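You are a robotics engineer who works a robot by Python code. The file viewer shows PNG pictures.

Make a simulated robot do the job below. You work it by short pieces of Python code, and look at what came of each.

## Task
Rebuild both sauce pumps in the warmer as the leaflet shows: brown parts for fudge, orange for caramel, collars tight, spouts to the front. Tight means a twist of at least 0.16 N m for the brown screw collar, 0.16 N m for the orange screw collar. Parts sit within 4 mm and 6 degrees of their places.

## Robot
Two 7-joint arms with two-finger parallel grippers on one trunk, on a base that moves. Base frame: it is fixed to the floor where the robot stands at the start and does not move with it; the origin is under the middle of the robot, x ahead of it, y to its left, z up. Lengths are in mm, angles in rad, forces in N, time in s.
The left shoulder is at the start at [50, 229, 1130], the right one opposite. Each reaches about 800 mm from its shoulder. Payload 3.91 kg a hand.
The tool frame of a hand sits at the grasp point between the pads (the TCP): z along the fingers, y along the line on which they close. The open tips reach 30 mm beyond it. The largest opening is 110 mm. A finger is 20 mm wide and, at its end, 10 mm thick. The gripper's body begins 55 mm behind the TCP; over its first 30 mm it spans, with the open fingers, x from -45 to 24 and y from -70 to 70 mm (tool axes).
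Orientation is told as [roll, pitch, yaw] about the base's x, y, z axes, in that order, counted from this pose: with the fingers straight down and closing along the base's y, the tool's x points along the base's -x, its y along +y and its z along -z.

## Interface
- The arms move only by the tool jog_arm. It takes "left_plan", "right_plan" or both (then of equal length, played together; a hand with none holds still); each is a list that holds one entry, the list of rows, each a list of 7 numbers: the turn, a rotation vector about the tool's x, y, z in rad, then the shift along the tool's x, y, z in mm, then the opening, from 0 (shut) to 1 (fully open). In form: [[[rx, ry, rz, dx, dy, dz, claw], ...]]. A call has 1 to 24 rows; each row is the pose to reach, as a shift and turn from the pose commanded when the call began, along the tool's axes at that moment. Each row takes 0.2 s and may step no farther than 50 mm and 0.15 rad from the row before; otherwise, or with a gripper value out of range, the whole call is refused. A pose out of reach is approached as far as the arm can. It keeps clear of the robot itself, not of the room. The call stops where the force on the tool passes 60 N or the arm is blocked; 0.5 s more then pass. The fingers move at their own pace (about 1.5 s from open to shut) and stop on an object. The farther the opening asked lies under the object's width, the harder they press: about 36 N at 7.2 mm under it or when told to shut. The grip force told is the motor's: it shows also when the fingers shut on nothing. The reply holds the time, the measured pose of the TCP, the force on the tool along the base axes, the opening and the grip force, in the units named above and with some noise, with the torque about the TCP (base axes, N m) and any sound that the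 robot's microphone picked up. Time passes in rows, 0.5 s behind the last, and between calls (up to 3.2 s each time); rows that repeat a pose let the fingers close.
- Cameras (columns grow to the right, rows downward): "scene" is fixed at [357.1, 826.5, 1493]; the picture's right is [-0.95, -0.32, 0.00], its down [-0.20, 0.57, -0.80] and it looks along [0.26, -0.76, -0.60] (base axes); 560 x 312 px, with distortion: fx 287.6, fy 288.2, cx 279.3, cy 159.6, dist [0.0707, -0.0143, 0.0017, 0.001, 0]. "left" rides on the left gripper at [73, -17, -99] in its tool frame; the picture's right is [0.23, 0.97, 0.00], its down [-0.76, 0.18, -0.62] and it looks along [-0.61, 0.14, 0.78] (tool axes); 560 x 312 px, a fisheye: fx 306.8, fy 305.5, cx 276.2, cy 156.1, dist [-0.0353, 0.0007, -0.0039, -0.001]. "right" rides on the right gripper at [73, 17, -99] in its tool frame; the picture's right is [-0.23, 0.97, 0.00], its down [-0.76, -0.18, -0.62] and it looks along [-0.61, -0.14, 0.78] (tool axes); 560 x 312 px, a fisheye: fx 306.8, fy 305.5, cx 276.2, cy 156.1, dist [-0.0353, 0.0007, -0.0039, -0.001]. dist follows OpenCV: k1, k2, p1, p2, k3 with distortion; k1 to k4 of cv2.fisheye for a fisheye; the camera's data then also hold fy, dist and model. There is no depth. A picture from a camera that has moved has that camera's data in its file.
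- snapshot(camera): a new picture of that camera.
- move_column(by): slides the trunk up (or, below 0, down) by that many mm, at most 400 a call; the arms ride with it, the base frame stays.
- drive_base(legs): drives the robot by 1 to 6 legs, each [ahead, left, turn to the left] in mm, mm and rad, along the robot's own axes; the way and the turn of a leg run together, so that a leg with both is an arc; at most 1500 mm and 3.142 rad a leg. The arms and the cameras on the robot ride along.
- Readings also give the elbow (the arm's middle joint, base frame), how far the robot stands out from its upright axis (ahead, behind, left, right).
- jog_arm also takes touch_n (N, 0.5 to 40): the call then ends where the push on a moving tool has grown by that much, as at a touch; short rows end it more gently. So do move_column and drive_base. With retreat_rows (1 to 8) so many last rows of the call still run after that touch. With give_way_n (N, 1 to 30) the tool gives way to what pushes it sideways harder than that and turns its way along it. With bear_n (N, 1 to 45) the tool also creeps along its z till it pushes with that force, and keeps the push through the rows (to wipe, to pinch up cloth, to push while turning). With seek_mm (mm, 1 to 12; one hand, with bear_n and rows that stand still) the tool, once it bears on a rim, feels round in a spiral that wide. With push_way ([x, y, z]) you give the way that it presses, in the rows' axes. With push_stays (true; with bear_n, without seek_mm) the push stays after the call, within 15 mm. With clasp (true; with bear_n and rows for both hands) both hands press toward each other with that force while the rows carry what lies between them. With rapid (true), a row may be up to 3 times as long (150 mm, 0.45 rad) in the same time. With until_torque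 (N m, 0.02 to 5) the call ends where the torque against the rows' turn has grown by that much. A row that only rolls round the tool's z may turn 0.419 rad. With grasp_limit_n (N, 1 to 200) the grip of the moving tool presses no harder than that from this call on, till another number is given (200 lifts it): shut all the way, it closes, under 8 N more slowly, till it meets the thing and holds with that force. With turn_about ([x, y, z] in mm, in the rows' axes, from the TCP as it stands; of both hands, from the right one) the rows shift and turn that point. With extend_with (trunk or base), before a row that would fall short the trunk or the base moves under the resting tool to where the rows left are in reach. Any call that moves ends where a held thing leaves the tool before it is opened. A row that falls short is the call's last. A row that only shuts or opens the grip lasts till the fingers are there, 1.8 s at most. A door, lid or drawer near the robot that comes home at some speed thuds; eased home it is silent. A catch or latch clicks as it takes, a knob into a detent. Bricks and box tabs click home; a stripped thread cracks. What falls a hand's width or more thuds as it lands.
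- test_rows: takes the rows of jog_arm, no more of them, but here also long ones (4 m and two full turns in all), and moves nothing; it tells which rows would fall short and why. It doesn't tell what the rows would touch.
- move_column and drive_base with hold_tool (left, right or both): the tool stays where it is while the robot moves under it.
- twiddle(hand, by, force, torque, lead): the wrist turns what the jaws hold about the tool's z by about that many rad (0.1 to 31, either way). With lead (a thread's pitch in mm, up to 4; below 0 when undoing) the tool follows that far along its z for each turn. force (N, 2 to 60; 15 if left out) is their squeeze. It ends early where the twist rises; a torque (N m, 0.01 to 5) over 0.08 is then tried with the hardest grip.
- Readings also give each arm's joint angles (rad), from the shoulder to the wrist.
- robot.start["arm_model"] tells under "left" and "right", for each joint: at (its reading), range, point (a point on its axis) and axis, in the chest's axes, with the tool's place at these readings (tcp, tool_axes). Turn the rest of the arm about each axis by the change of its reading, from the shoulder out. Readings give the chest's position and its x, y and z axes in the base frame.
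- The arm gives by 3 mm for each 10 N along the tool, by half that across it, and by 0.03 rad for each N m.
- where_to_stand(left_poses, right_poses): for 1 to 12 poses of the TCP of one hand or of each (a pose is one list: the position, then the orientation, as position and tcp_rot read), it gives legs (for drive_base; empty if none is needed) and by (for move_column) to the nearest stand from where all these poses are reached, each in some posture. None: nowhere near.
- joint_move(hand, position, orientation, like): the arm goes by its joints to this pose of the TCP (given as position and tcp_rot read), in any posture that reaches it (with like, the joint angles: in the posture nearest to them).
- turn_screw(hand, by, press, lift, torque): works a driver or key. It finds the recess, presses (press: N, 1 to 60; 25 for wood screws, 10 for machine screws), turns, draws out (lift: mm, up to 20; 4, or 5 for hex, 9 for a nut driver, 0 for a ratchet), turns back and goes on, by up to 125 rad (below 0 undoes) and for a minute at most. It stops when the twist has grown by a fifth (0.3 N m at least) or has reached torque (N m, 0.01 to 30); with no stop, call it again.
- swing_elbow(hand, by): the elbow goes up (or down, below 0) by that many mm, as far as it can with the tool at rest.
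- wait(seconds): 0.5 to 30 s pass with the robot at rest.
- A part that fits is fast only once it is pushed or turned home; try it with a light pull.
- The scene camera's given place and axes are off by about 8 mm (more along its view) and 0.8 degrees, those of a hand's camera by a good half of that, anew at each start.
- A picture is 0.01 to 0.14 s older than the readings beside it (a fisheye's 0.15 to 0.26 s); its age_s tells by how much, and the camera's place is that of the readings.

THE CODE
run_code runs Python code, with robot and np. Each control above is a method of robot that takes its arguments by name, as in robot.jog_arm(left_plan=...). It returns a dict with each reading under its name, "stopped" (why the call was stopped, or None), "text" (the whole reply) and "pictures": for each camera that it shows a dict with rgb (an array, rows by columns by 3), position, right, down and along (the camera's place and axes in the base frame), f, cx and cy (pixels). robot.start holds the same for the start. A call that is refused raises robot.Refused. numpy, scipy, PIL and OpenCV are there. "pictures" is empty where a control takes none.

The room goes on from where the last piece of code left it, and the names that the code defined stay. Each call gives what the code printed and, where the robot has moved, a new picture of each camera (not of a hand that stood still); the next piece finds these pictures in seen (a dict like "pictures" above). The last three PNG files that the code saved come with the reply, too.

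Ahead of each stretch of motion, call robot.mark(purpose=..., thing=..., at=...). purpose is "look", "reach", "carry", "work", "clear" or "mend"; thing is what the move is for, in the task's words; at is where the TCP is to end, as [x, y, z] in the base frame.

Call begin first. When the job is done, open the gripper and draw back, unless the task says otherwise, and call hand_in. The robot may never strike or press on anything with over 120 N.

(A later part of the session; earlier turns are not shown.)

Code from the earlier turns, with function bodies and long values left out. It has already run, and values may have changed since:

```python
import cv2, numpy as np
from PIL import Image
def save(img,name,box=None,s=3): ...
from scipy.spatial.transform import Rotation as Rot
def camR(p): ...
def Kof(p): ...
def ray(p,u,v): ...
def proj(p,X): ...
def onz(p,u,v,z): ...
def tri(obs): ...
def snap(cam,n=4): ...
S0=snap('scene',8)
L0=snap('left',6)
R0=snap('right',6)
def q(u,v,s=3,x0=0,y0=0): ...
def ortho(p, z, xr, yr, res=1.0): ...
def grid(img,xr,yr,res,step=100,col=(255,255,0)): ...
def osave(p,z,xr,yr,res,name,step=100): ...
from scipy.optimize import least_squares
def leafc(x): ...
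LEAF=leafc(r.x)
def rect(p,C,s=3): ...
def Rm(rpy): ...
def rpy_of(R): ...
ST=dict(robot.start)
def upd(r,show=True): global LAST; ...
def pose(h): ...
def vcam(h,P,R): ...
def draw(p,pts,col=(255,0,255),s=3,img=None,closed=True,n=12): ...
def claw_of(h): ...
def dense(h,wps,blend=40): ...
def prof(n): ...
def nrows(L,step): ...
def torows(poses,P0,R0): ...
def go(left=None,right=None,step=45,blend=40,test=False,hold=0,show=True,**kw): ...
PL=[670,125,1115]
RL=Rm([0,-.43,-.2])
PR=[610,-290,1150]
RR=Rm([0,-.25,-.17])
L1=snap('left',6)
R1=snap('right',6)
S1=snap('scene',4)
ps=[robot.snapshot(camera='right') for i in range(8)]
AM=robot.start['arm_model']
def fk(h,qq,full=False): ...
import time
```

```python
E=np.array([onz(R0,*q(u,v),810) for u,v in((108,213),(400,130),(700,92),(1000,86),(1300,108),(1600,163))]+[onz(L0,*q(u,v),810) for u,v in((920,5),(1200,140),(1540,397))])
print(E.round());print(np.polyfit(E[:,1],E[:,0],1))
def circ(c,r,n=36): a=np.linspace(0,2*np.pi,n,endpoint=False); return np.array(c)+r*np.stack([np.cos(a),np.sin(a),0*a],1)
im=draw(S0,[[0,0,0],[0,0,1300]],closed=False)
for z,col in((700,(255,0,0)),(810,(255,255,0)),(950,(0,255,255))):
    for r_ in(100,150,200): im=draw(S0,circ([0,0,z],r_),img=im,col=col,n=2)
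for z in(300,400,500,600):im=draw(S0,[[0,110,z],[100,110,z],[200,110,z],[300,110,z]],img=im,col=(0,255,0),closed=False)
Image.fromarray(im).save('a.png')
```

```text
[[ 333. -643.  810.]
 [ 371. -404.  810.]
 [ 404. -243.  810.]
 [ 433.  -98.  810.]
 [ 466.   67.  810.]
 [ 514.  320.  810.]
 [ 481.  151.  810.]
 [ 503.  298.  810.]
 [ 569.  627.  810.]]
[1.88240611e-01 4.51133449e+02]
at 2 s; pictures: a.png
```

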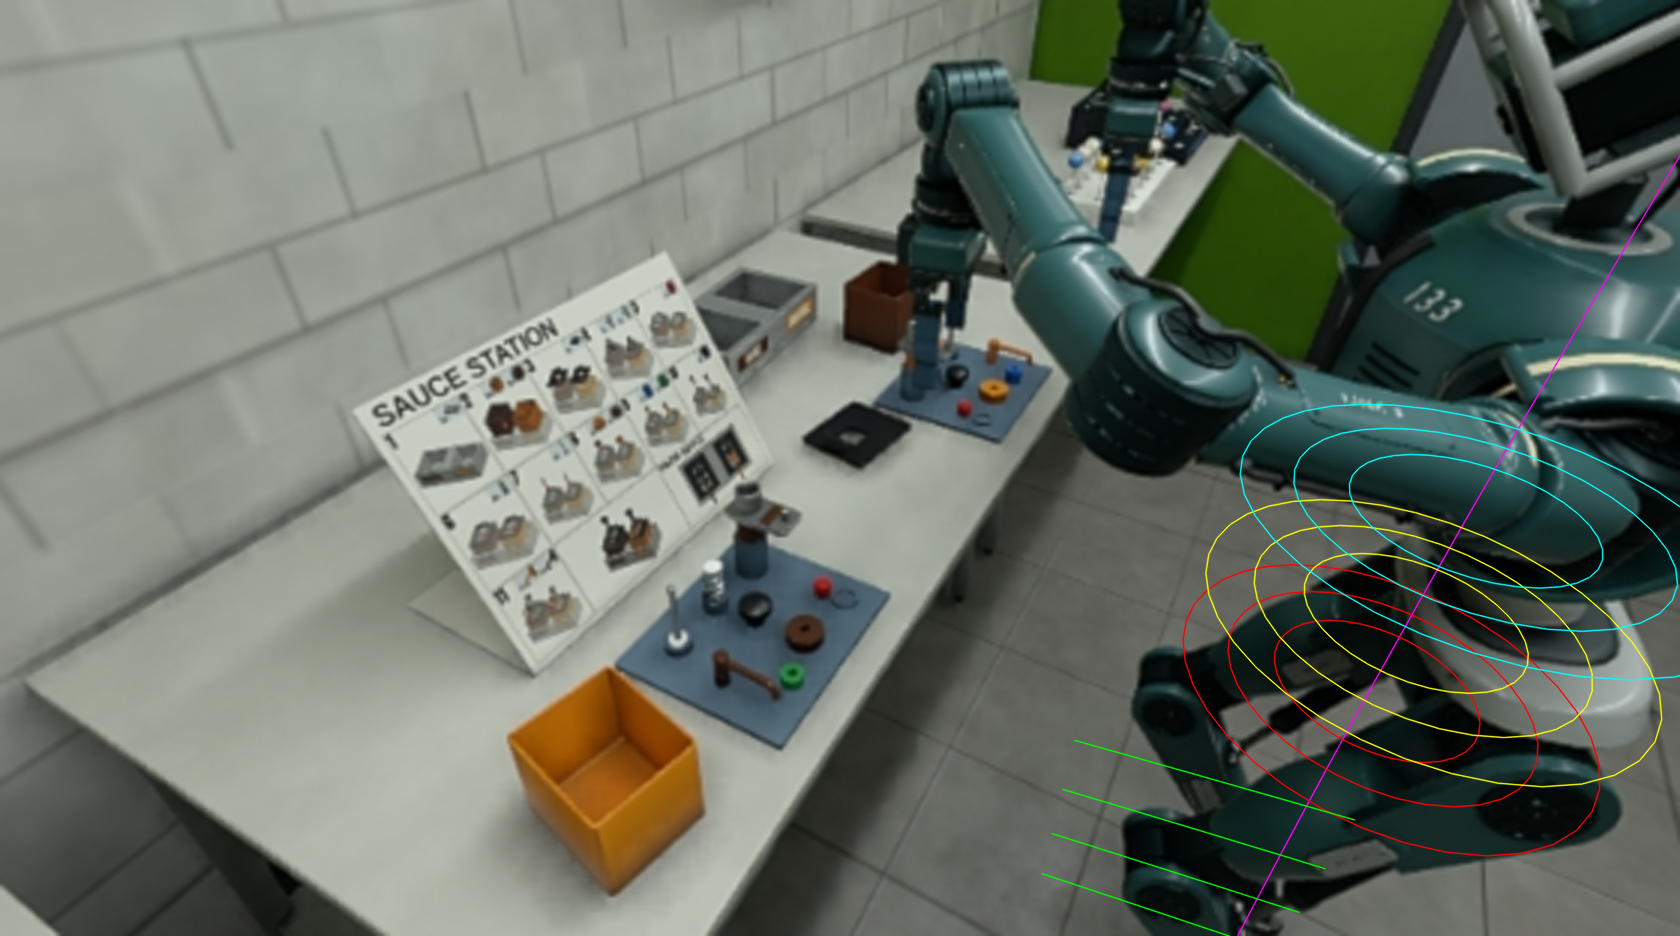

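```python
def Rz(a): return Rot.from_rotvec([0,0,a]).as_matrix()
TA=-0.186
def stand_for(theta,d,sy):
    h=TA+np.radians(theta); off=(Rz(h)@[50,-229,0])[:2]; by=sy-off[1]; bx=451+.188*by-d/np.cos(TA)
    return np.array([bx,by,h])
def test_at(stand,dz,poses,h='right'):
    b=np.array(ST['robot x, y, heading'])
    T=lambda P,R:(Rz(b[2]-stand[2])@(np.array(P)-[stand[0],stand[1],dz])+[b[0],b[1],0],Rz(b[2]-stand[2])@R)
    rows=torows([(*T(P,R),1.) for P,R in poses],*pose(h))
    try: return robot.test_rows(**{h+'_plan':[rows]})['text']
    except robot.Refused as e: return 'REF '+str(e)
V=lambda yaw:Rm([0,0,yaw])
for th,sy in((45,-40),(55,-40),(65,-40),(55,0)):
    s=stand_for(th,195,sy);print('STAND',s.round(2),(s[:2]+(Rz(s[2])@[50,-229,0])[:2]).round())
    for dz in(0,100):
        y=TA-np.pi+.05
        pre=[([800,-150,1100],V(-.6)),([800,-150,1100],V(-1.8))]
        print(dz,'R',test_at(s,dz,pre+[([910,-355,1080],V(y)),([910,-355,900],V(y)),([713,-420,1000],V(y)),([713,-420,900],V(y)),([520,-215,950],V(y)),([520,-215,840],V(y)),([470,-335,840],V(y)),([510,-385,840],V(y)),([700,-300,1050],V(y)),([935,-210,1050],V(y))]))
        print(dz,'L',test_at(s,dz,pre+[([935,-210,1080],V(y)),([700,0,1050],V(y)),([590,180,840],V(y)),([640,330,840],V(y)),([665,465,900],V(y)),([665,465,1050],V(y)),([680,100,1100],V(y)),([910,-355,1050],V(y))]))
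```

```text
STAND [275.3  120.87   0.6 ] [446. -40.]
0 R right hand would fall short: row 1, 2, 3, 4, 5, 6, 7, 8, 9, 10, 11, 12 (row 1: joint 6 at its end (1 is at the shoulder); short by 74.0 mm and 0.192 rad; another posture of the arm reaches the last pose; with extend_with the robot looks for a place from which the rows are in reach)
0 L right hand would fall short: row 1, 2, 3, 4, 5, 6, 7, 8, 9, 10 (row 1: joint 6 at its end (1 is at the shoulder); short by 74.0 mm and 0.192 rad; another posture of the arm reaches the last pose; with extend_with the robot looks for a place from which the rows are in reach)
100 R right hand would fall short: row 3, 4, 5, 6, 7, 8, 9, 10, 11, 12 (row 3: joint 7 at its end (1 is at the shoulder); short by 135.0 mm and 2.758 rad; another posture of the arm reaches the last pose; with extend_with the robot looks for a place from which the rows are in reach)
100 L right hand would fall short: row 3, 4, 5, 6, 7, 8, 9, 10 (row 3: joint 7 at its end (1 is at the shoulder); short by 81.0 mm and 2.601 rad; another posture of the arm reaches the last pose; with extend_with the robot looks for a place from which the rows are in reach)
STAND [269.28  88.83   0.77] [465. -40.]
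0 R right hand would fall short: row 1, 2, 3, 4, 5, 6, 7, 8, 9, 10, 11 (row 1: joint 6 at its end (1 is at the shoulder); short by 149.0 mm and 0.384 rad; another posture of the arm reaches the last pose; with extend_with the robot looks for a place from which the rows are in reach)
0 L right hand would fall short: row 1, 2, 3, 4, 5, 6, 7, 8, 9, 10 (row 1: joint 6 at its end (1 is at the shoulder); short by 149.0 mm and 0.384 rad; another posture of the arm reaches the last pose; with extend_with the robot looks for a place from which the rows are in reach)
100 R right hand would fall short: row 3, 4, 5, 6, 7, 8, 9, 10, 11, 12 (row 3: joint 7 at its end (1 is at the shoulder); short by 133.0 mm and 2.758 rad; another posture of the arm reaches the last pose; with extend_with the robot looks for a place from which the rows are in reach)
100 L right hand would fall short: row 3, 4, 5, 6, 7, 8, 9, 10 (row 3: joint 7 at its end (1 is at the shoulder); short by 80.0 mm and 2.583 rad; another posture of the arm reaches the last pose; with extend_with the robot looks for a place from which the rows are in reach)
STAND [262.52  52.87   0.95] [478. -40.]
0 R right hand would fall short: row 1, 2, 3, 4, 5, 6, 7, 8, 9, 10, 11, 12 (row 1: joint 6 at its end (1 is at the shoulder); short by 213.0 mm and 0.559 rad; another posture of the arm reaches the last pose; with extend_with the robot looks for a place from which the rows are in reach)
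0 L right hand would fall short: row 1, 2, 3, 4, 5, 6, 7, 8, 9, 10 (row 1: joint 6 at its end (1 is at the shoulder); short by 213.0 mm and 0.559 rad; another posture of the arm reaches the last pose; with extend_with the robot looks for a place from which the rows are in reach)
100 R right hand would fall short: row 3, 4, 5, 6, 7, 8, 9, 10, 11, 12 (row 3: joint 7 at its end (1 is at the shoulder); short by 134.0 mm and 2.74 rad; another posture of the arm reaches the last pose; with extend_with the robot looks for a place from which the rows are in reach)
100 L right hand would fall short: row 3, 4, 5, 6, 7, 8, 9, 10 (row 3: joint 7 at its end (1 is at the shoulder); short by 80.0 mm and 2.583 rad; another posture of the arm reaches the last pose; with extend_with the robot looks for a place from which the rows are in reach)
STAND [276.8  128.83   0.77] [473.   0.]
0 R right hand would fall short: row 1, 2, 3, 4, 5, 6, 7, 8, 9, 10, 11 (row 1: joint 1, 6 at its end (1 is at the shoulder); short by 188.0 mm and 0.436 rad; another posture of the arm reaches the last pose; with extend_with the robot looks for a place from which the rows are in reach)
0 L right hand would fall short: row 1, 2, 3, 4, 5, 6, 7, 8, 9, 10 (row 1: joint 1, 6 at its end (1 is at the shoulder); short by 188.0 mm and 0.436 rad; another posture of the arm reaches the last pose; with extend_with the robot looks for a place from which the rows are in reach)
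100 R right hand would fall short: row 3, 4, 5, 6, 7, 8, 9, 10, 11, 12 (row 3: joint 7 at its end (1 is at the shoulder); short by 139.0 mm and 2.862 rad; another posture of the arm reaches the last pose; with extend_with the robot looks for a place from which the rows are in reach)
100 L right hand would fall short: row 3, 4, 5, 6, 7, 8, 9, 10 (row 3: joint 7 at its end (1 is at the shoulder); short by 84.0 mm and 2.688 rad; another posture of the arm reaches the last pose; with extend_with the robot looks for a place from which the rows are in reach)
at 2 s; pictures: scene
```

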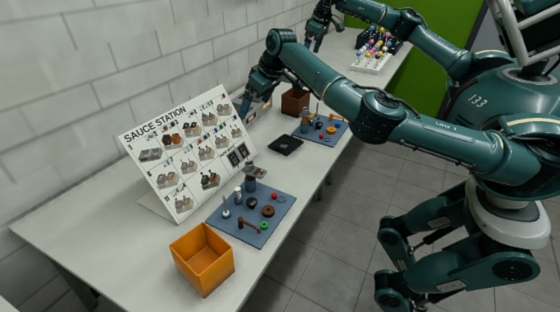

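```python
def torows(poses,P0,R0):
    rows=[];prev=np.zeros(3)
    for P,R,c in poses:
        v=Rot.from_matrix(R0.T@R).as_rotvec();a=np.linalg.norm(v)
        if a>1e-6:
            cand=[v/a*(a+2*np.pi*k) for k in(0,-1,1)];v=min(cand,key=lambda x:np.linalg.norm(x-prev))
        prev=v
        rows.append([*map(float,v),*map(float,R0.T@(np.array(P)-P0)),float(np.clip(c,0,1))])
    return rows
for th,sy in((45,-40),(55,-40),(65,-40)):
    s=stand_for(th,195,sy);print('STAND',s.round(2),(s[:2]+(Rz(s[2])@[50,-229,0])[:2]).round())
    for dz in(60,140):
        y=TA-np.pi+.05
        pre=[([850,0,1080],V(-.8)),([850,-150,1080],V(-2.0))]
        print(dz,'R',test_at(s,dz,pre+[([910,-355,1080],V(y)),([910,-355,900],V(y)),([713,-420,1000],V(y)),([713,-420,900],V(y)),([520,-215,950],V(y)),([520,-215,840],V(y)),([470,-335,840],V(y)),([510,-385,840],V(y)),([700,-300,1050],V(y)),([935,-210,1050],V(y))]))
        print(dz,'L',test_at(s,dz,pre+[([935,-210,1080],V(y)),([700,0,1050],V(y)),([590,180,840],V(y)),([640,330,840],V(y)),([665,465,900],V(y)),([665,465,1050],V(y)),([680,100,1100],V(y)),([910,-355,1050],V(y))]))
```

```text
STAND [275.3  120.87   0.6 ] [446. -40.]
60 R right hand would fall short: row 7, 8, 11, 12 (row 7: joint 2, 4 at its end (1 is at the shoulder); short by 33.0 mm and 0.0 rad; another posture of the arm reaches the last pose; with extend_with the robot looks for a place from which the rows are in reach)
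60 L every row is in reach
140 R every row is in reach
140 L every row is in reach
STAND [269.28  88.83   0.77] [465. -40.]
60 R right hand would fall short: row 7, 8, 12 (row 7: joint 2 at its end (1 is at the shoulder); short by 54.0 mm and 0.0 rad; another posture of the arm reaches the last pose; with extend_with the robot looks for a place from which the rows are in reach)
60 L right hand would fall short: row 5 (row 5: joint 4 at its end (1 is at the shoulder); short by 250.0 mm and 0.0 rad; another posture of the arm reaches the last pose; with extend_with the robot looks for a place from which the rows are in reach)
140 R right hand would fall short: row 8, 9, 10, 11 (row 8: joint 3, 5 at its end (1 is at the shoulder); short by 57.0 mm and 0.0 rad; another posture of the arm reaches the last pose; with extend_with the robot looks for a place from which the rows are in reach)
140 L every row is in reach
STAND [262.52  52.87   0.95] [478. -40.]
60 R right hand would fall short: row 7, 8 (row 7: joint 2, 4 at its end (1 is at the shoulder); short by 43.0 mm and 0.0 rad; another posture of the arm reaches the last pose; with extend_with the robot looks for a place from which the rows are in reach)
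60 L right hand would fall short: row 5, 6 (row 5: joint 4 at its end (1 is at the shoulder); short by 297.0 mm and 0.0 rad; another posture of the arm reaches the last pose; with extend_with the robot looks for a place from which the rows are in reach)
140 R right hand would fall short: row 7 (row 7: joint 4 at its end (1 is at the shoulder); short by 4.0 mm and 0.0 rad; another posture of the arm reaches the last pose; with extend_with the robot looks for a place from which the rows are in reach)
140 L right hand would fall short: row 5 (row 5: joint 4 at its end (1 is at the shoulder); short by 300.0 mm and 0.0 rad; another posture of the arm reaches the last pose; with extend_with the robot looks for a place from which the rows are in reach)
at 2 s; pictures: scene
```

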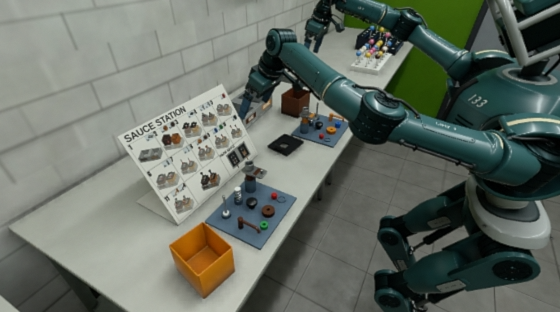

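```python
def corners(c,yaw,L,W,z):
    # order: near-left, near-right, far-right, far-left (L along yaw)
    return np.array([np.r_[c[:2],z]+Rz(yaw)@[a*L/2,b*W/2,0] for a,b in((-1,1),(-1,-1),(1,-1),(1,1))])
def box(p,c,yaw,L,W,z0,z1,img=None,s=3,col=(255,0,255)):
    A=corners(c,yaw,L,W,z0);B=corners(c,yaw,L,W,z1)
    img=draw(p,A,img=img,s=s,col=col);img=draw(p,B,img=img,s=s,col=col)
    for a,b in zip(A,B): draw(p,[a,b],img=img,s=s,col=col,closed=False)
    return img
def fitbox(obs,x0,z0=810):
    def res(x): return np.concatenate([proj(p,corners(x[:2],x[2],x[3],x[4],x[5] if top else z0)[i])[0]-q(u,v) for p,top,i,u,v in obs])
    r=least_squares(res,x0);print(r.x.round(3),np.abs(r.fun).max().round(1));return r.x
BJ=fitbox([(R1,1,0,688,92),(R1,1,1,433,161),(R1,1,2,511,310),(R1,1,3,736,268),(R1,0,0,700,5),(R1,0,1,487,57),(R0,0,0,651,512),(R0,1,0,631,617)],[713,-420,-.25,100,120,915])
WM=fitbox([(R1,1,1,712,343),(R1,1,2,787,492),(R1,1,3,1204,407),(R1,0,0,1176,169),(L1,1,1,28,172),(L1,0,1,62,108)][:4]+[(L0,0,1,33,403)],[920,-290,-.12,140,270,865])
save(L1['rgb'],'a.png',(0,20,150,120),9)
save(L0['rgb'],'b.png',(400,100,520,220),8)
save(R1['rgb'],'c.png',(135,0,415,175),6)
```

```text
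[ 7.01000e+02 -4.24420e+02 -2.31000e-01  9.59070e+01  1.13167e+02
  9.02364e+02] 3.8
[ 9.07038e+02 -2.99606e+02 -1.53000e-01  1.38770e+02  2.73159e+02
  8.81121e+02] 1.3
at 2 s; pictures: a.png, b.png, c.png
```

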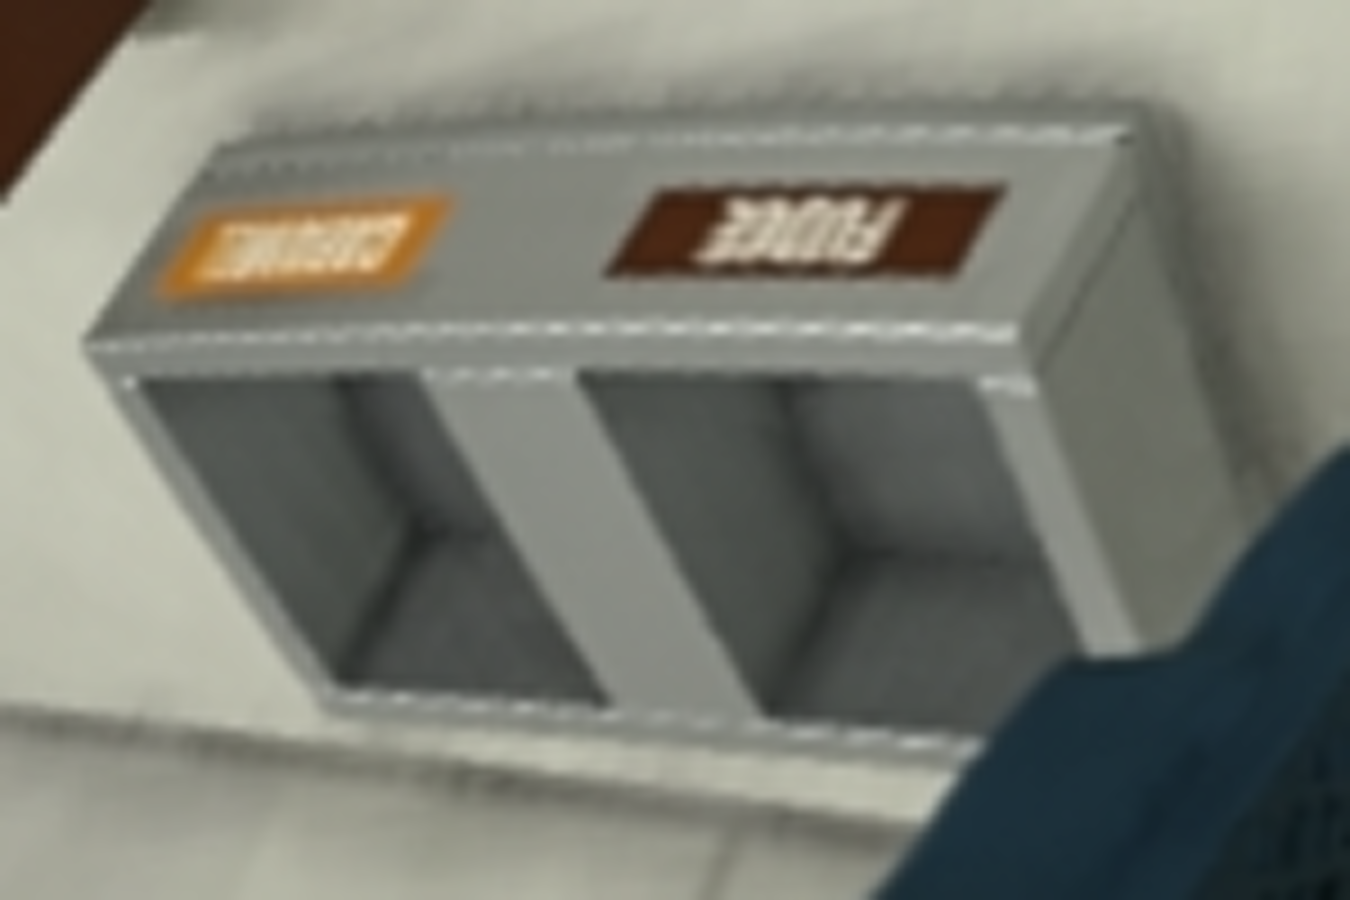

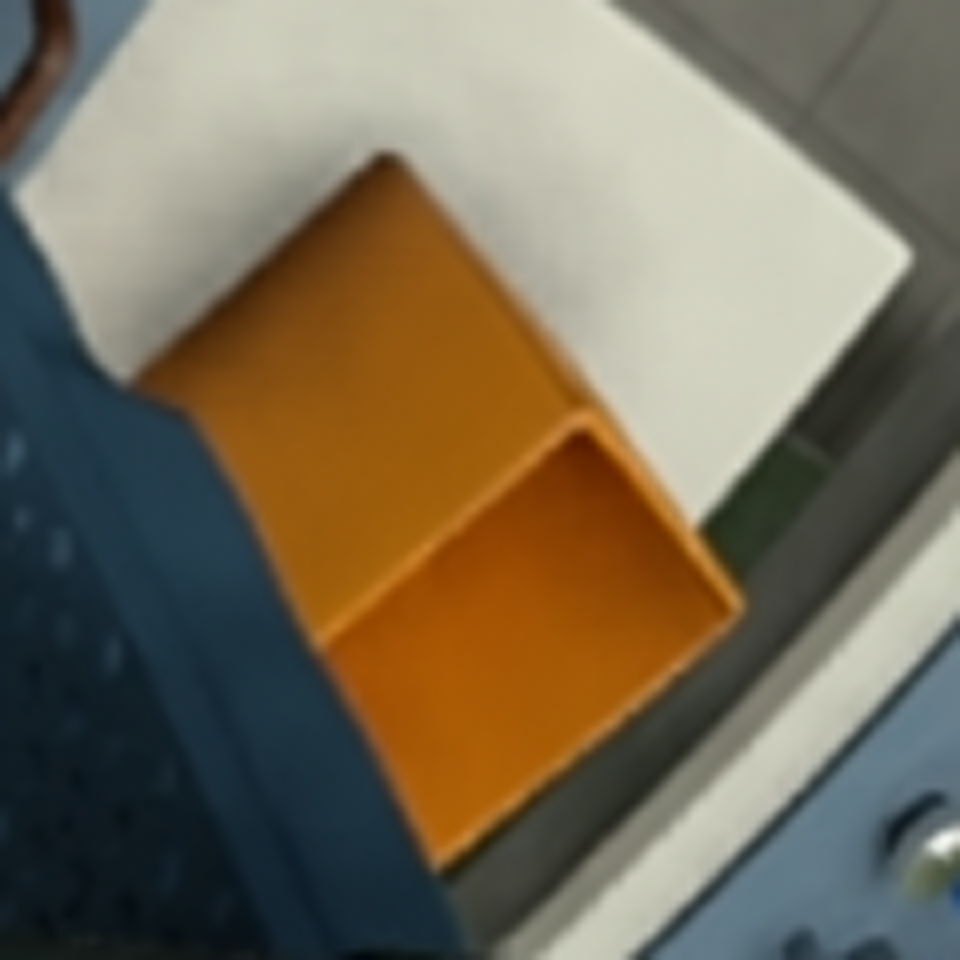

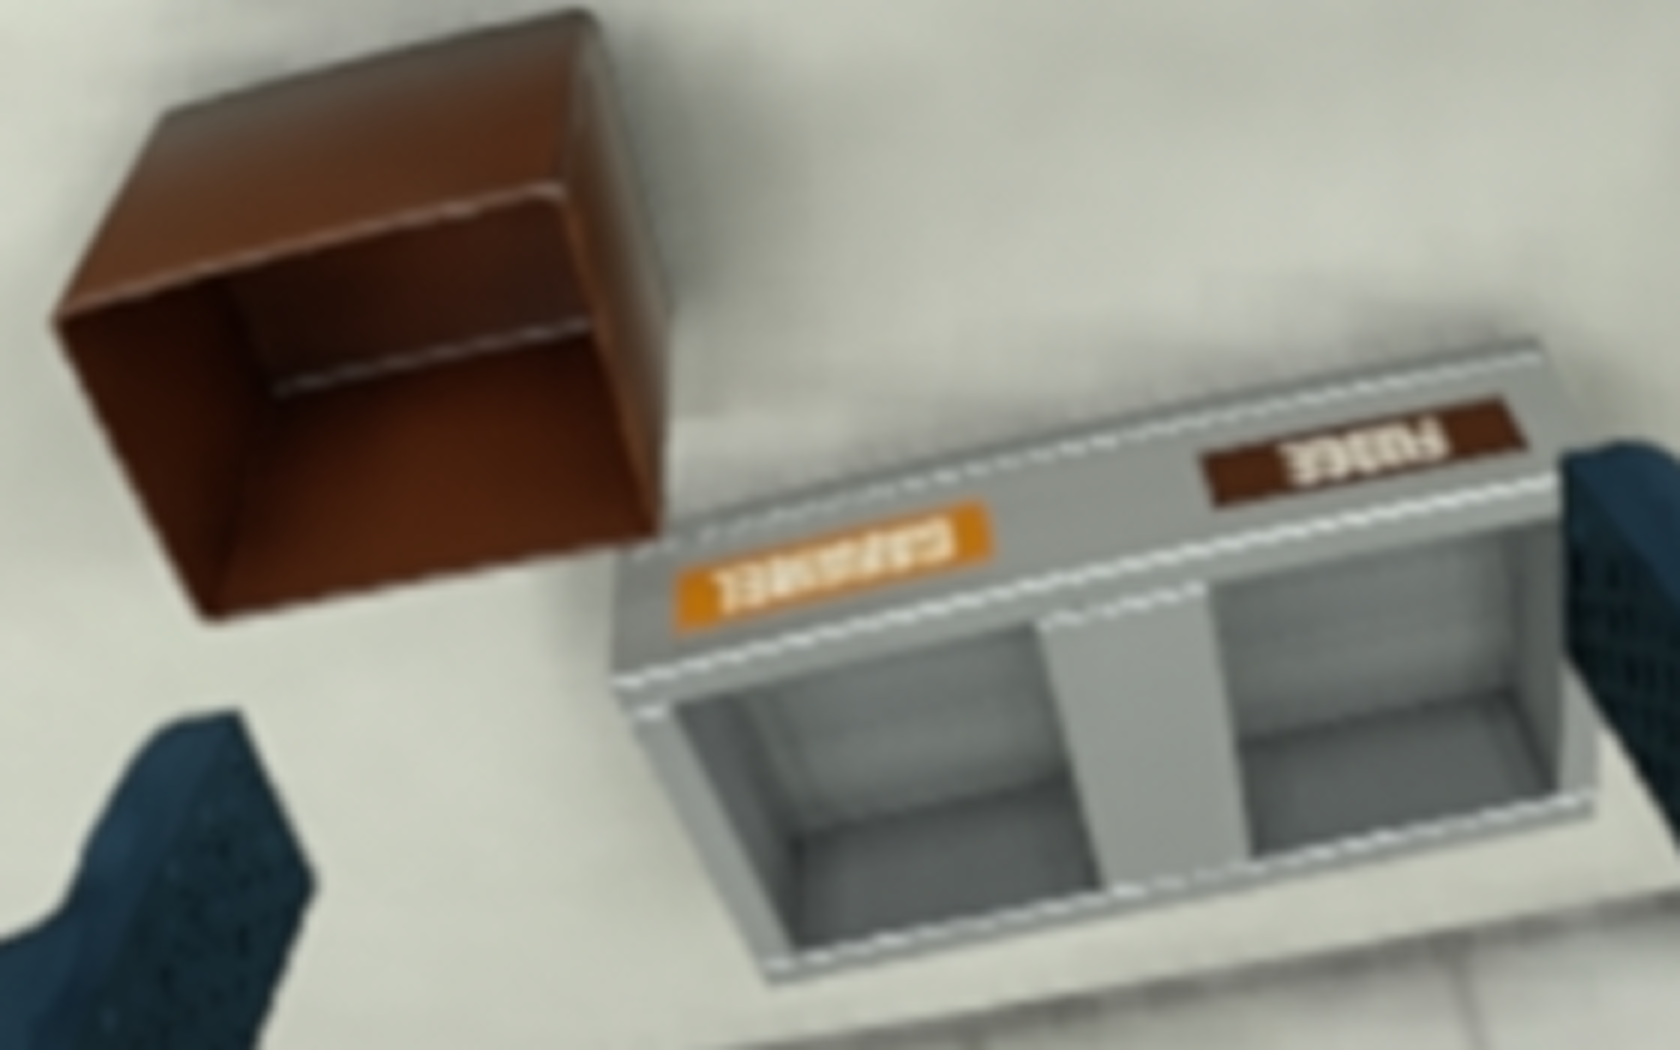

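```python
def b3(u,v,s,x0,y0): a,b=q(u,v,s,x0,y0); return ((a+.5)*3-.5,(b+.5)*3-.5)
OJ=fitbox([(S0,1,0,599,825),(S0,1,1,697,740),(S0,1,2,611,667),(S0,1,3,509,739),(S0,0,0,611,893),(S0,0,1,705,812)],[665,465,-.4,116,96,905])
OJ2=fitbox([(L0,1,1,*b3(590,405,8,400,100)),(L0,1,0,*b3(745,605,8,400,100)),(L0,1,3,*b3(440,875,8,400,100)),(L0,0,1,*b3(390,148,8,400,100))],[665,465,-.4,116,96,905])
def ik(h,P,R,q0,stand,zc,elb=None,it=60):
    # P,R in world; elb: wished elbow direction weight
    Pl=Rz(-stand[2])@(np.array(P)-[stand[0],stand[1],zc]);Rl=Rz(-stand[2])@R
    qq=np.array(q0,float);rg=np.array(AM[h]['range'])
    def res(x):
        p,r,pts,ax=fk(h,x,True);e=np.r_[p-Pl,300*Rot.from_matrix(r@Rl.T).as_rotvec()]
        if elb is None: return np.r_[e,1.0*(x-q0)]
        return np.r_[e,.01*(pts[3]-Rz(-stand[2])@(np.array(elb)-[stand[0],stand[1],zc]))]
    r=least_squares(res,np.clip(qq,rg[:,0]+1e-3,rg[:,1]-1e-3),bounds=(rg[:,0],rg[:,1]),max_nfev=it)
    p,_,pts,ax=fk(h,r.x,True)
    return r.x,np.linalg.norm(r.fun[:6]),(pts@Rz(stand[2]).T+[stand[0],stand[1],zc])
SA=stand_for(45,195,-40)
qq=np.array(ST['right_joint angles'])
for P,y in(([850,0,1080],-.8),([850,100,1080],-2),([700,300,1050],-3),([650,470,1000],-3.55),([650,470,890],-3.55),([700,100,1150],-3.4),([897,-373,1000],-3.3),([897,-373,895],-3.3),([701,-424,890],-3.3+1.5),([701,-424,890],-3.3),([520,-215,840],-3.3),([470,-335,840],-3.3)):
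    qq,e,pts=ik('right',P,V(y),qq,SA,1269);print(P,y,qq.round(2),round(e,1),pts[3].round())
```

```text
[ 6.76934e+02  4.76984e+02 -3.98000e-01  1.13980e+02  9.57340e+01
  9.05043e+02] 1.3
[ 6.51453e+02  4.67739e+02 -3.85000e-01  9.52210e+01  9.29600e+01
  9.02779e+02] 0.7
[850, 0, 1080] -0.8 [ 1.78  1.39 -1.81  1.82 -1.54  1.53 -1.31] 0.0 [ 678. -246. 1280.]
[850, 100, 1080] -2 [ 1.76  1.1  -1.81  1.72 -1.5   1.49  0.07] 0.0 [ 726. -173. 1294.]
[700, 300, 1050] -3 [ 1.67  0.5  -1.79  1.73 -1.51  1.39  1.67] 0.0 [ 752.    9. 1294.]
[650, 470, 1000] -3.55 [ 1.52 -0.11 -1.79  1.   -1.49  1.36  2.11] 0.0 [ 668.  176. 1250.]
[650, 470, 890] -3.55 [ 1.31 -0.2  -1.88  0.76 -1.57  1.21  2.01] 0.0 [ 639.  189. 1186.]
[700, 100, 1150] -3.4 [ 1.8   1.19 -1.56  2.25 -1.36  1.69  1.93] 0.0 [ 712. -198. 1300.]
[897, -373, 1000] -3.3 [ 1.58  1.66 -1.91  0.9  -1.36  1.31 -0.02] 0.0 [ 614. -301. 1262.]
[897, -373, 895] -3.3 [ 1.09  1.43 -2.    0.66 -0.82  1.01 -0.22] 0.0 [ 660. -262. 1233.]
[701, -424, 890] -1.7999999999999998 [ 1.24  2.02 -2.19  1.37 -1.11  0.73 -1.66] 0.0 [ 509. -343. 1297.]
[701, -424, 890] -3.3 [ 0.92  1.94 -2.09  1.37 -0.81  0.61 -0.3 ] 0.0 [ 544. -330. 1319.]
[520, -215, 840] -3.3 [ 0.47  1.77 -2.13  2.23 -0.16 -0.48 -0.78] 0.0 [ 594. -311. 1305.]
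[470, -335, 840] -3.3 [ 0.62  1.81 -2.57  1.93 -1.19 -0.38  0.13] 0.0 [ 575. -319. 1311.]
at 2 s; pictures: none, as the robot has not moved
```

```python
d=ray(S0,*q(720,5));o=S0['position'];t=(1185+.188*o[1]-o[0])/(d[0]-.188*d[1]);print('wall thing',o+t*d)
LOG=[]
def look(n=4,cams=('right',)):
    out=[]
    for c in cams:
        p=snap(c,n)
        if c!='scene':
            P,R=pose(c);Pf,Rf=fk(c,ST[c+'_joint angles']);C=np.array(ST['chest axes']).T
            p['tcp']=(P,R);p['fk']=(C@Pf+ST['chest position'],C@Rf);p['width']=ST[c+'_gripper_width'];p['base']=ST['robot x, y, heading']
            if c=='right':LOG.append(p)
            CN=Rot.from_matrix(R.T@camR(p)).as_rotvec()
            print('cam in tool',(R.T@(p['position']-P)).round(1),'in fk',(p['fk'][1].T@(p['position']-p['fk'][0])).round(1),'rot',CN.round(4),Rot.from_matrix(p['fk'][1].T@camR(p)).as_rotvec().round(4))
        out.append(p)
    return out[0] if len(out)==1 else out
robot.mark(purpose='reach',thing='orange jar',at=[625,410,1070])
upd(robot.move_column(by=140))
Pr=Rz(-SA[2])@(np.array([625,410,1070])-[SA[0],SA[1],0]);print(Pr)
WR=[([560,-170,1230],V(-1.5)),([480,-30,1130],V(-2.9)),(Pr,V(-3.53-SA[2]))];WL=[([380,380,1200],V(0))]
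go(left=WL,right=WR,test=True)
```

```text
wall thing [1065.0574113  -637.99249309 1246.7023967 ]
t=4.5 stop=None
 l p=[669.1, 124.9, 1254.6] rot=[0.003, -0.429, -0.203] F=[0.8, -0.5, -0.2] M=[0.01, 0.03, 0.01] w=110.1 g=0.1
 r p=[612.2, -289.1, 1290.9] rot=[0.002, -0.249, -0.173] F=[-0.2, 0.3, -0.3] M=[0.0, 0.01, 0.0] w=109.9 g=0.2
[ 451.84744935   41.44470284 1070.        ]
32 rows: every row is in reach
at 5 s; pictures: scene, right, left
```

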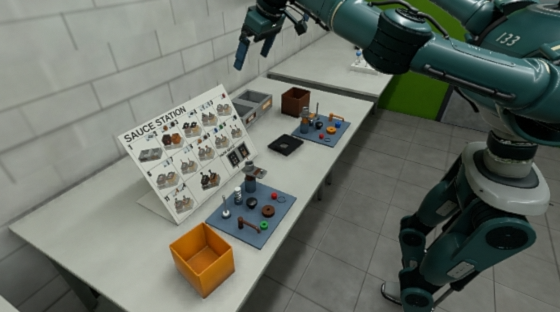

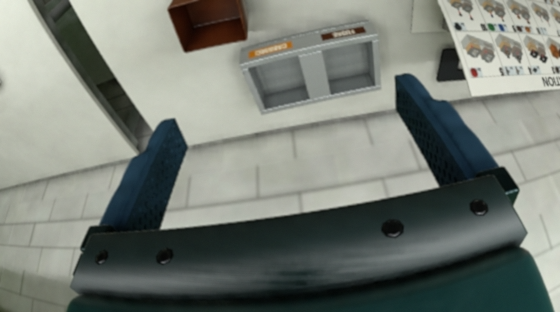

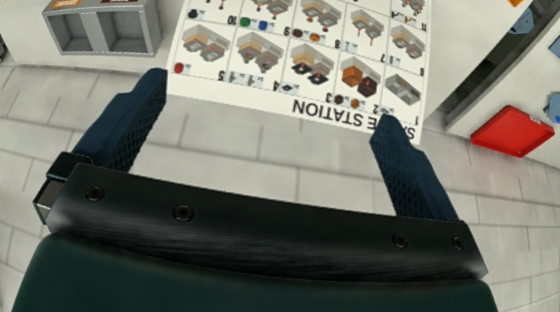

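```python
R2,L2,S2=look(4,('right','left','scene'))
Pr=Rz(-SA[2])@(np.array([700,330,1130])-[SA[0],SA[1],0])
WR=[([560,-190,1220],V(-1.6)),(Pr,V(-3.05))];WL=[([380,380,1200],V(0))]
r=go(left=WL,right=WR,test=True,step=48)
if 'every row' in r['text']:
    go(left=WL,right=WR,step=48)
    print(ST['right_joint angles'],ST['right_elbow'],ST['stands out'],ST['robot x, y, heading'])
    R3=look()
```

```text
cam in tool [ 73.7  16.2 -97.5] in fk [ 73.7  16.8 -97.1] rot [-0.4773 -0.6013  1.7225] [-0.4768 -0.6043  1.7238]
cam in tool [ 73.4 -18.4 -97.2] in fk [ 74.1 -17.7 -96.9] rot [-0.5673 -0.4508  1.2892] [-0.5684 -0.4509  1.288 ]
22 rows: every row is in reach
t=9.4 stop=None
 l p=[380.1, 378.9, 1201.2] rot=[0.001, -0.002, 0.002] F=[-1.0, 0.4, 0.8] M=[-0.03, -0.02, 0.02] w=110.1 g=0.0
 r p=[468.8, -69.3, 1129.4] rot=[0.004, 0.0, -3.049] F=[0.1, 0.4, -0.7] M=[-0.03, 0.0, -0.01] w=109.9 g=0.0
 left joints allow a turn about the tool's z of: [0.349, -5.411]
 right joints allow a turn about the tool's z of: [2.269, -4.014]
[1.857, 0.408, -1.787, 1.614, -1.314, 1.466, 1.072] [333.0, -336.5, 1350.3] [569.0, 295.0, 588.0, 398.0] [-1.8, 0.5, 0.0]
cam in tool [ 73.1  15.9 -98.7] in fk [ 72.7  16.8 -98.6] rot [-0.4775 -0.6036  1.7233] [-0.4784 -0.6035  1.7225]
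at 9 s; pictures: scene, right, left
```

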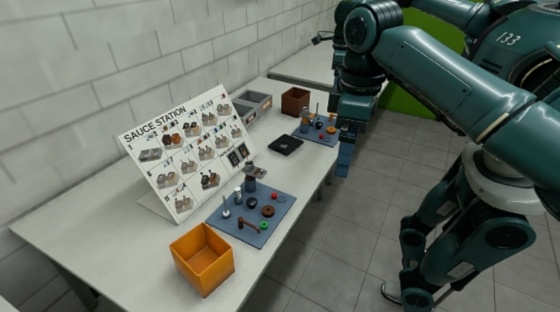

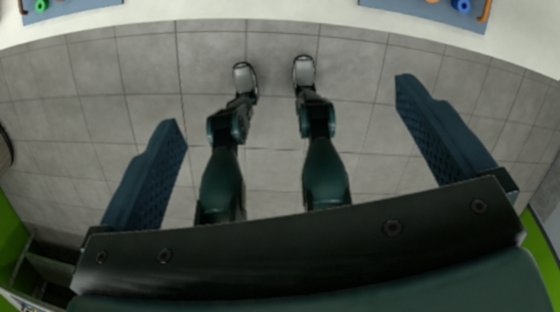

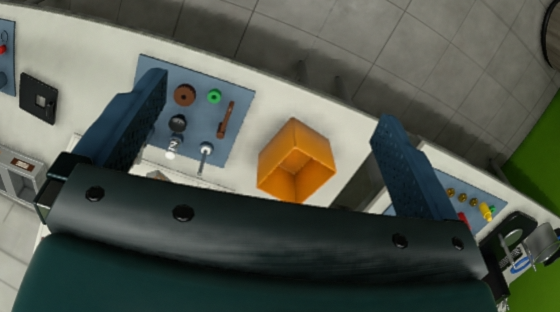

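```python
L3,S3=look(4,('left','scene'))
def edge_rel(s,z,d=0):
    Ew=np.array([[451+.188*y-d,y,z] for y in(-300,400)]);return (Ew-[s[0],s[1],0])@Rz(s[2])
im=draw(R3,edge_rel(SA,810),closed=False);draw(R3,edge_rel(SA,770),img=im,closed=False,col=(255,255,0))
for x in(-100,0,100):draw(R3,[[x,-200,790],[x,200,790]],img=im,closed=False,col=(0,255,0))
for y in(-200,-100,0,100,200):draw(R3,[[-100,y,790],[100,y,790]],img=im,closed=False,col=(0,255,0))
Image.fromarray(im[100:750,400:1300]).save('a.png')
im=draw(S3,edge_rel(SA,810),closed=False)
for x in(-100,0,100):draw(S3,[[x,-200,790],[x,200,790]],img=im,closed=False,col=(0,255,0))
for y in(-200,-100,0,100,200):draw(S3,[[-100,y,790],[100,y,790]],img=im,closed=False,col=(0,255,0))
Image.fromarray(im[300:,900:]).save('b.png')
```

```text
cam in tool [ 73.6 -17.6 -96.8] in fk [ 75.5 -16.7 -98.4] rot [-0.568  -0.4502  1.2881] [-0.5694 -0.4503  1.2868]
at 9 s; pictures: a.png, b.png
```

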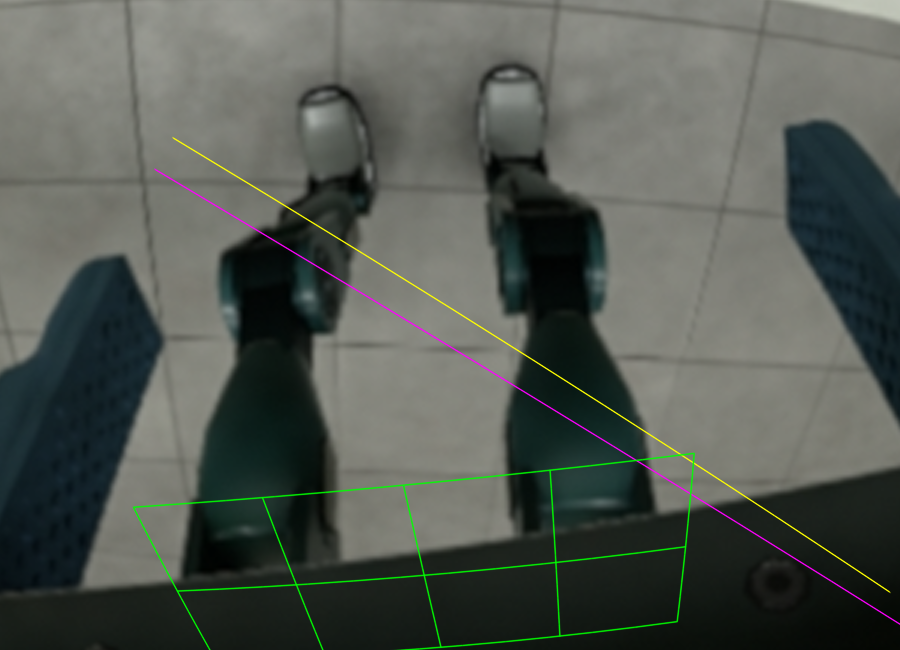

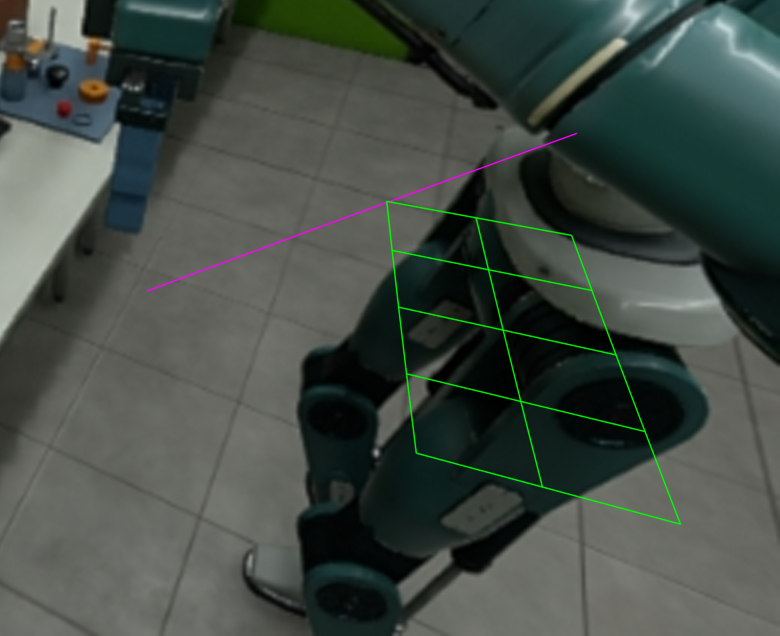

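```python
def leg_to(s):
    b=np.array(ST['robot x, y, heading']);d=(Rz(-b[2])@[s[0]-b[0],s[1]-b[1],0])[:2];th=s[2]-b[2]
    if abs(th)>1e-4:
        A=np.sin(th)/th;B=(1-np.cos(th))/th;d=np.linalg.solve([[A,-B],[B,A]],d)
    return [float(d[0]),float(d[1]),float(th)]
print(leg_to(SA))
upd(robot.drive_base(legs=[leg_to(SA)]));print(ST['robot x, y, heading'],ST['chest position'])
R4,L4,S4=look(4,('right','left','scene'))
save(R4['rgb'],'a.png')
```

```text
[304.8305754409044, 33.6995738971591, 0.5993981633974483]
t=15.7 stop=stopped in leg 1: the robot was blocked (the scanner: something stands in the base's way); the commanded pose is now the measured one
 l p=[389.9, 586.5, 1200.6] rot=[-0.001, -0.002, 0.468] F=[0.1, -0.5, -0.9] M=[-0.01, 0.02, 0.0] w=110.1 g=0.1
 r p=[667.0, 226.3, 1128.7] rot=[0.005, 0.0, -2.587] F=[0.3, -0.2, -0.2] M=[-0.02, 0.0, 0.01] w=109.9 g=0.0
 stops so far: 1
 stopped in leg 1: the robot was blocked (the scanner: something stands in the base's way); the commanded pose is now the measured one
[218.3, 77.7, 0.462] [217.9, 78.6, 1268.8]
cam in tool [ 72.8  16.2 -98.8] in fk [ 72.7  16.7 -98.3] rot [-0.4769 -0.6032  1.7208] [-0.4785 -0.6009  1.7236]
cam in tool [ 73.1 -17.9 -96.8] in fk [ 72.6 -18.2 -97.6] rot [-0.5678 -0.4515  1.2881] [-0.5673 -0.4529  1.2858]
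at 16 s; pictures: scene, right, left, a.png
```

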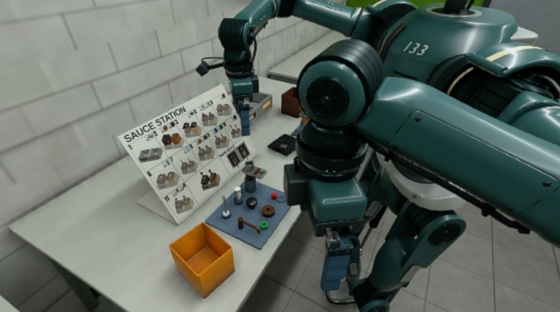

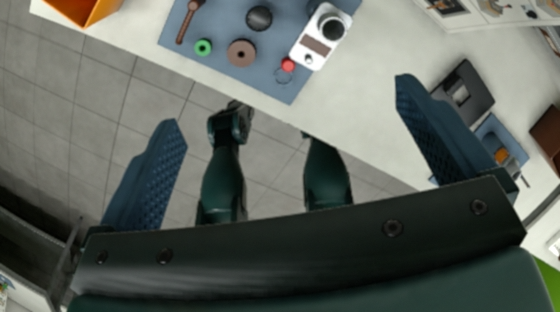

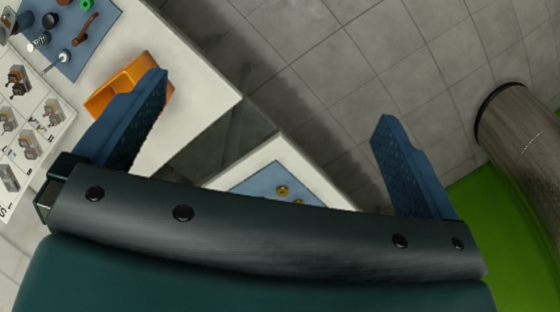

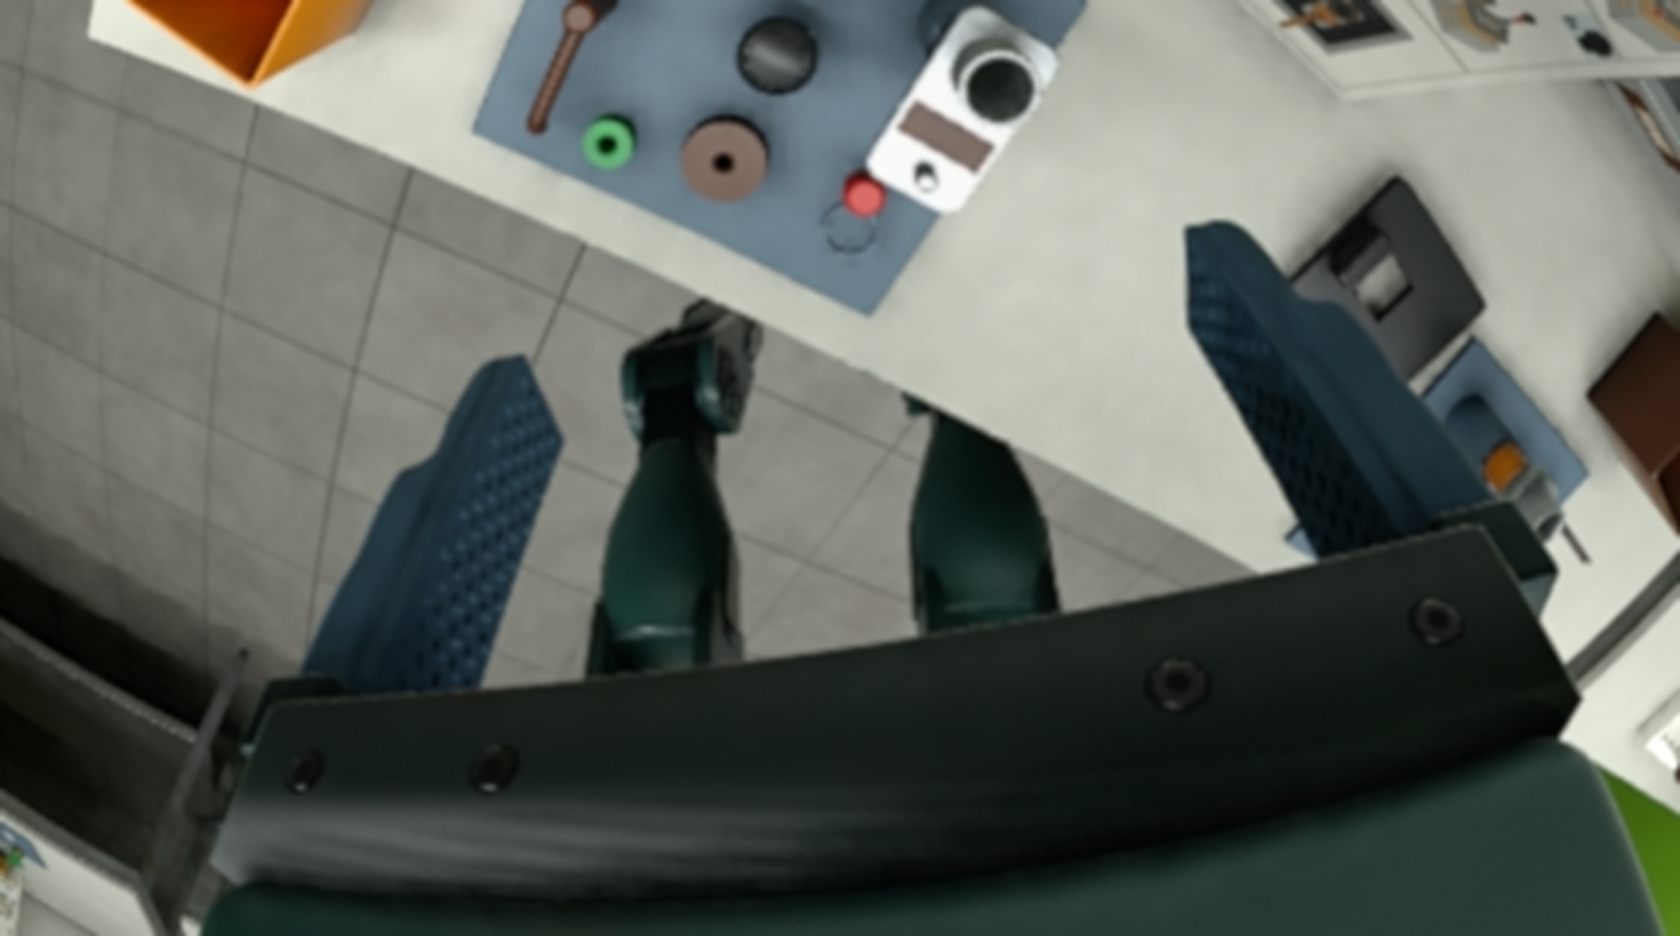

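```python
print('toes',onz(R3,*q(725,185),40),onz(R3,*q(910,165),40),onz(R3,*q(945,200),40))
def stand_of(legs):
    b=np.array(ST['robot x, y, heading'],float)
    for a,l,t in legs:
        d=np.array([a,l,0.])
        if abs(t)>1e-6 and (a or l): A=np.sin(t)/t;B=(1-np.cos(t))/t;d[:2]=np.array([[A,-B],[B,A]])@d[:2]
        b[:2]+=(Rz(b[2])@d)[:2];b[2]+=t
    return b
def dedge(b): return (451+.188*b[1]-b[0])*np.cos(TA)
t0=time.time();out=set()
for y in(-350,-200,100):
  for dep in(480,520,560,600):
    r=robot.where_to_stand(right_poses=[[451+.188*y+dep,y,1000,0,0,2.97]])
    if r['legs'] is not None:
        b=stand_of(r['legs']);print(y,dep,r['legs'],r['by'],b.round(2),'d',round(dedge(b)),'th',round(np.degrees(b[2]-TA)))
    else: print(y,dep,None)
print(time.time()-t0)
```

```text
toes [119.97635386 121.16075835  40.        ] [ 114.05237961 -132.15375706   40.        ] [  56.38155439 -175.23137654   40.        ]
-350 480 [[-75.0, -150.0, 0.0], [0.0, 0.0, 0.262]] -200.0 [218.02 -90.     0.72] d 212 th 52
-350 520 [[-75.0, -150.0, 0.0], [0.0, 0.0, 0.524]] -200.0 [218.02 -90.     0.99] d 212 th 67
-350 560 [[-75.0, -150.0, 0.0], [0.0, 0.0, 0.524]] -200.0 [218.02 -90.     0.99] d 212 th 67
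-350 600 None
-200 480 [[0.0, 0.0, 0.524]] -100.0 [218.3   77.7    0.99] d 243 th 67
-200 520 [[0.0, 0.0, 0.524]] -100.0 [218.3   77.7    0.99] d 243 th 67
-200 560 [[0.0, 0.0, 0.524]] -100.0 [218.3   77.7    0.99] d 243 th 67
-200 600 None
100 480 [[150.0, 150.0, 0.0], [0.0, 0.0, 0.262]] -200.0 [285.71 278.84   0.72] d 214 th 52
100 520 [[150.0, 150.0, 0.0], [0.0, 0.0, 0.524]] -200.0 [285.71 278.84   0.99] d 214 th 67
100 560 [[150.0, 150.0, 0.0], [0.0, 0.0, 0.524]] -200.0 [285.71 278.84   0.99] d 214 th 67
100 600 None
4.444433927536011
at 16 s; pictures: scene
```

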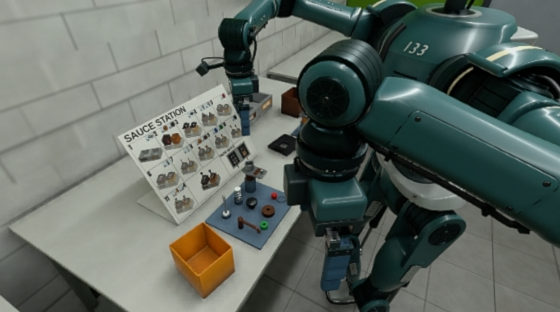

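```python
def crop(p,box,s,gam=1.0):
    x0,y0,x1,y1=box;im=p['rgb'][y0:y1,x0:x1]
    if gam!=1: im=(255*(im/255.)**gam).astype(np.uint8)
    return cv2.resize(im,None,fx=s,fy=s,interpolation=cv2.INTER_CUBIC)
def tile(ims,name,nc=None):
    nc=nc or len(ims);H=max(i.shape[0] for i in ims);W=max(i.shape[1] for i in ims);nr=-(-len(ims)//nc)
    o=np.zeros((H*nr,W*nc,3),np.uint8)
    for k,i in enumerate(ims): o[k//nc*H:k//nc*H+i.shape[0],k%nc*W:k%nc*W+i.shape[1]]=i
    Image.fromarray(o).save(name)
print('leaf TR',tri([(R1,*q(1537,503)),(R2,471,96),(L2,167,94)]))
print('leaf BR',tri([(R0,*q(1165,506)),(R4,*q(1343,98))]))
tile([crop(R4,(425,50,505,130),8,.6),crop(L3,(0,60,80,140),8,.6),crop(R0,(298,105,378,185),8,.6),crop(L0,(70,30,150,110),8,.6)],'a.png',2)
```

```text
leaf TR (array([ 889.3,  -52. , 1061.3]), [3.8, 1.8, 4.0])
leaf BR (array([735.5, -24.2, 809.8]), [2.8, 2.8])
at 16 s; pictures: a.png
```

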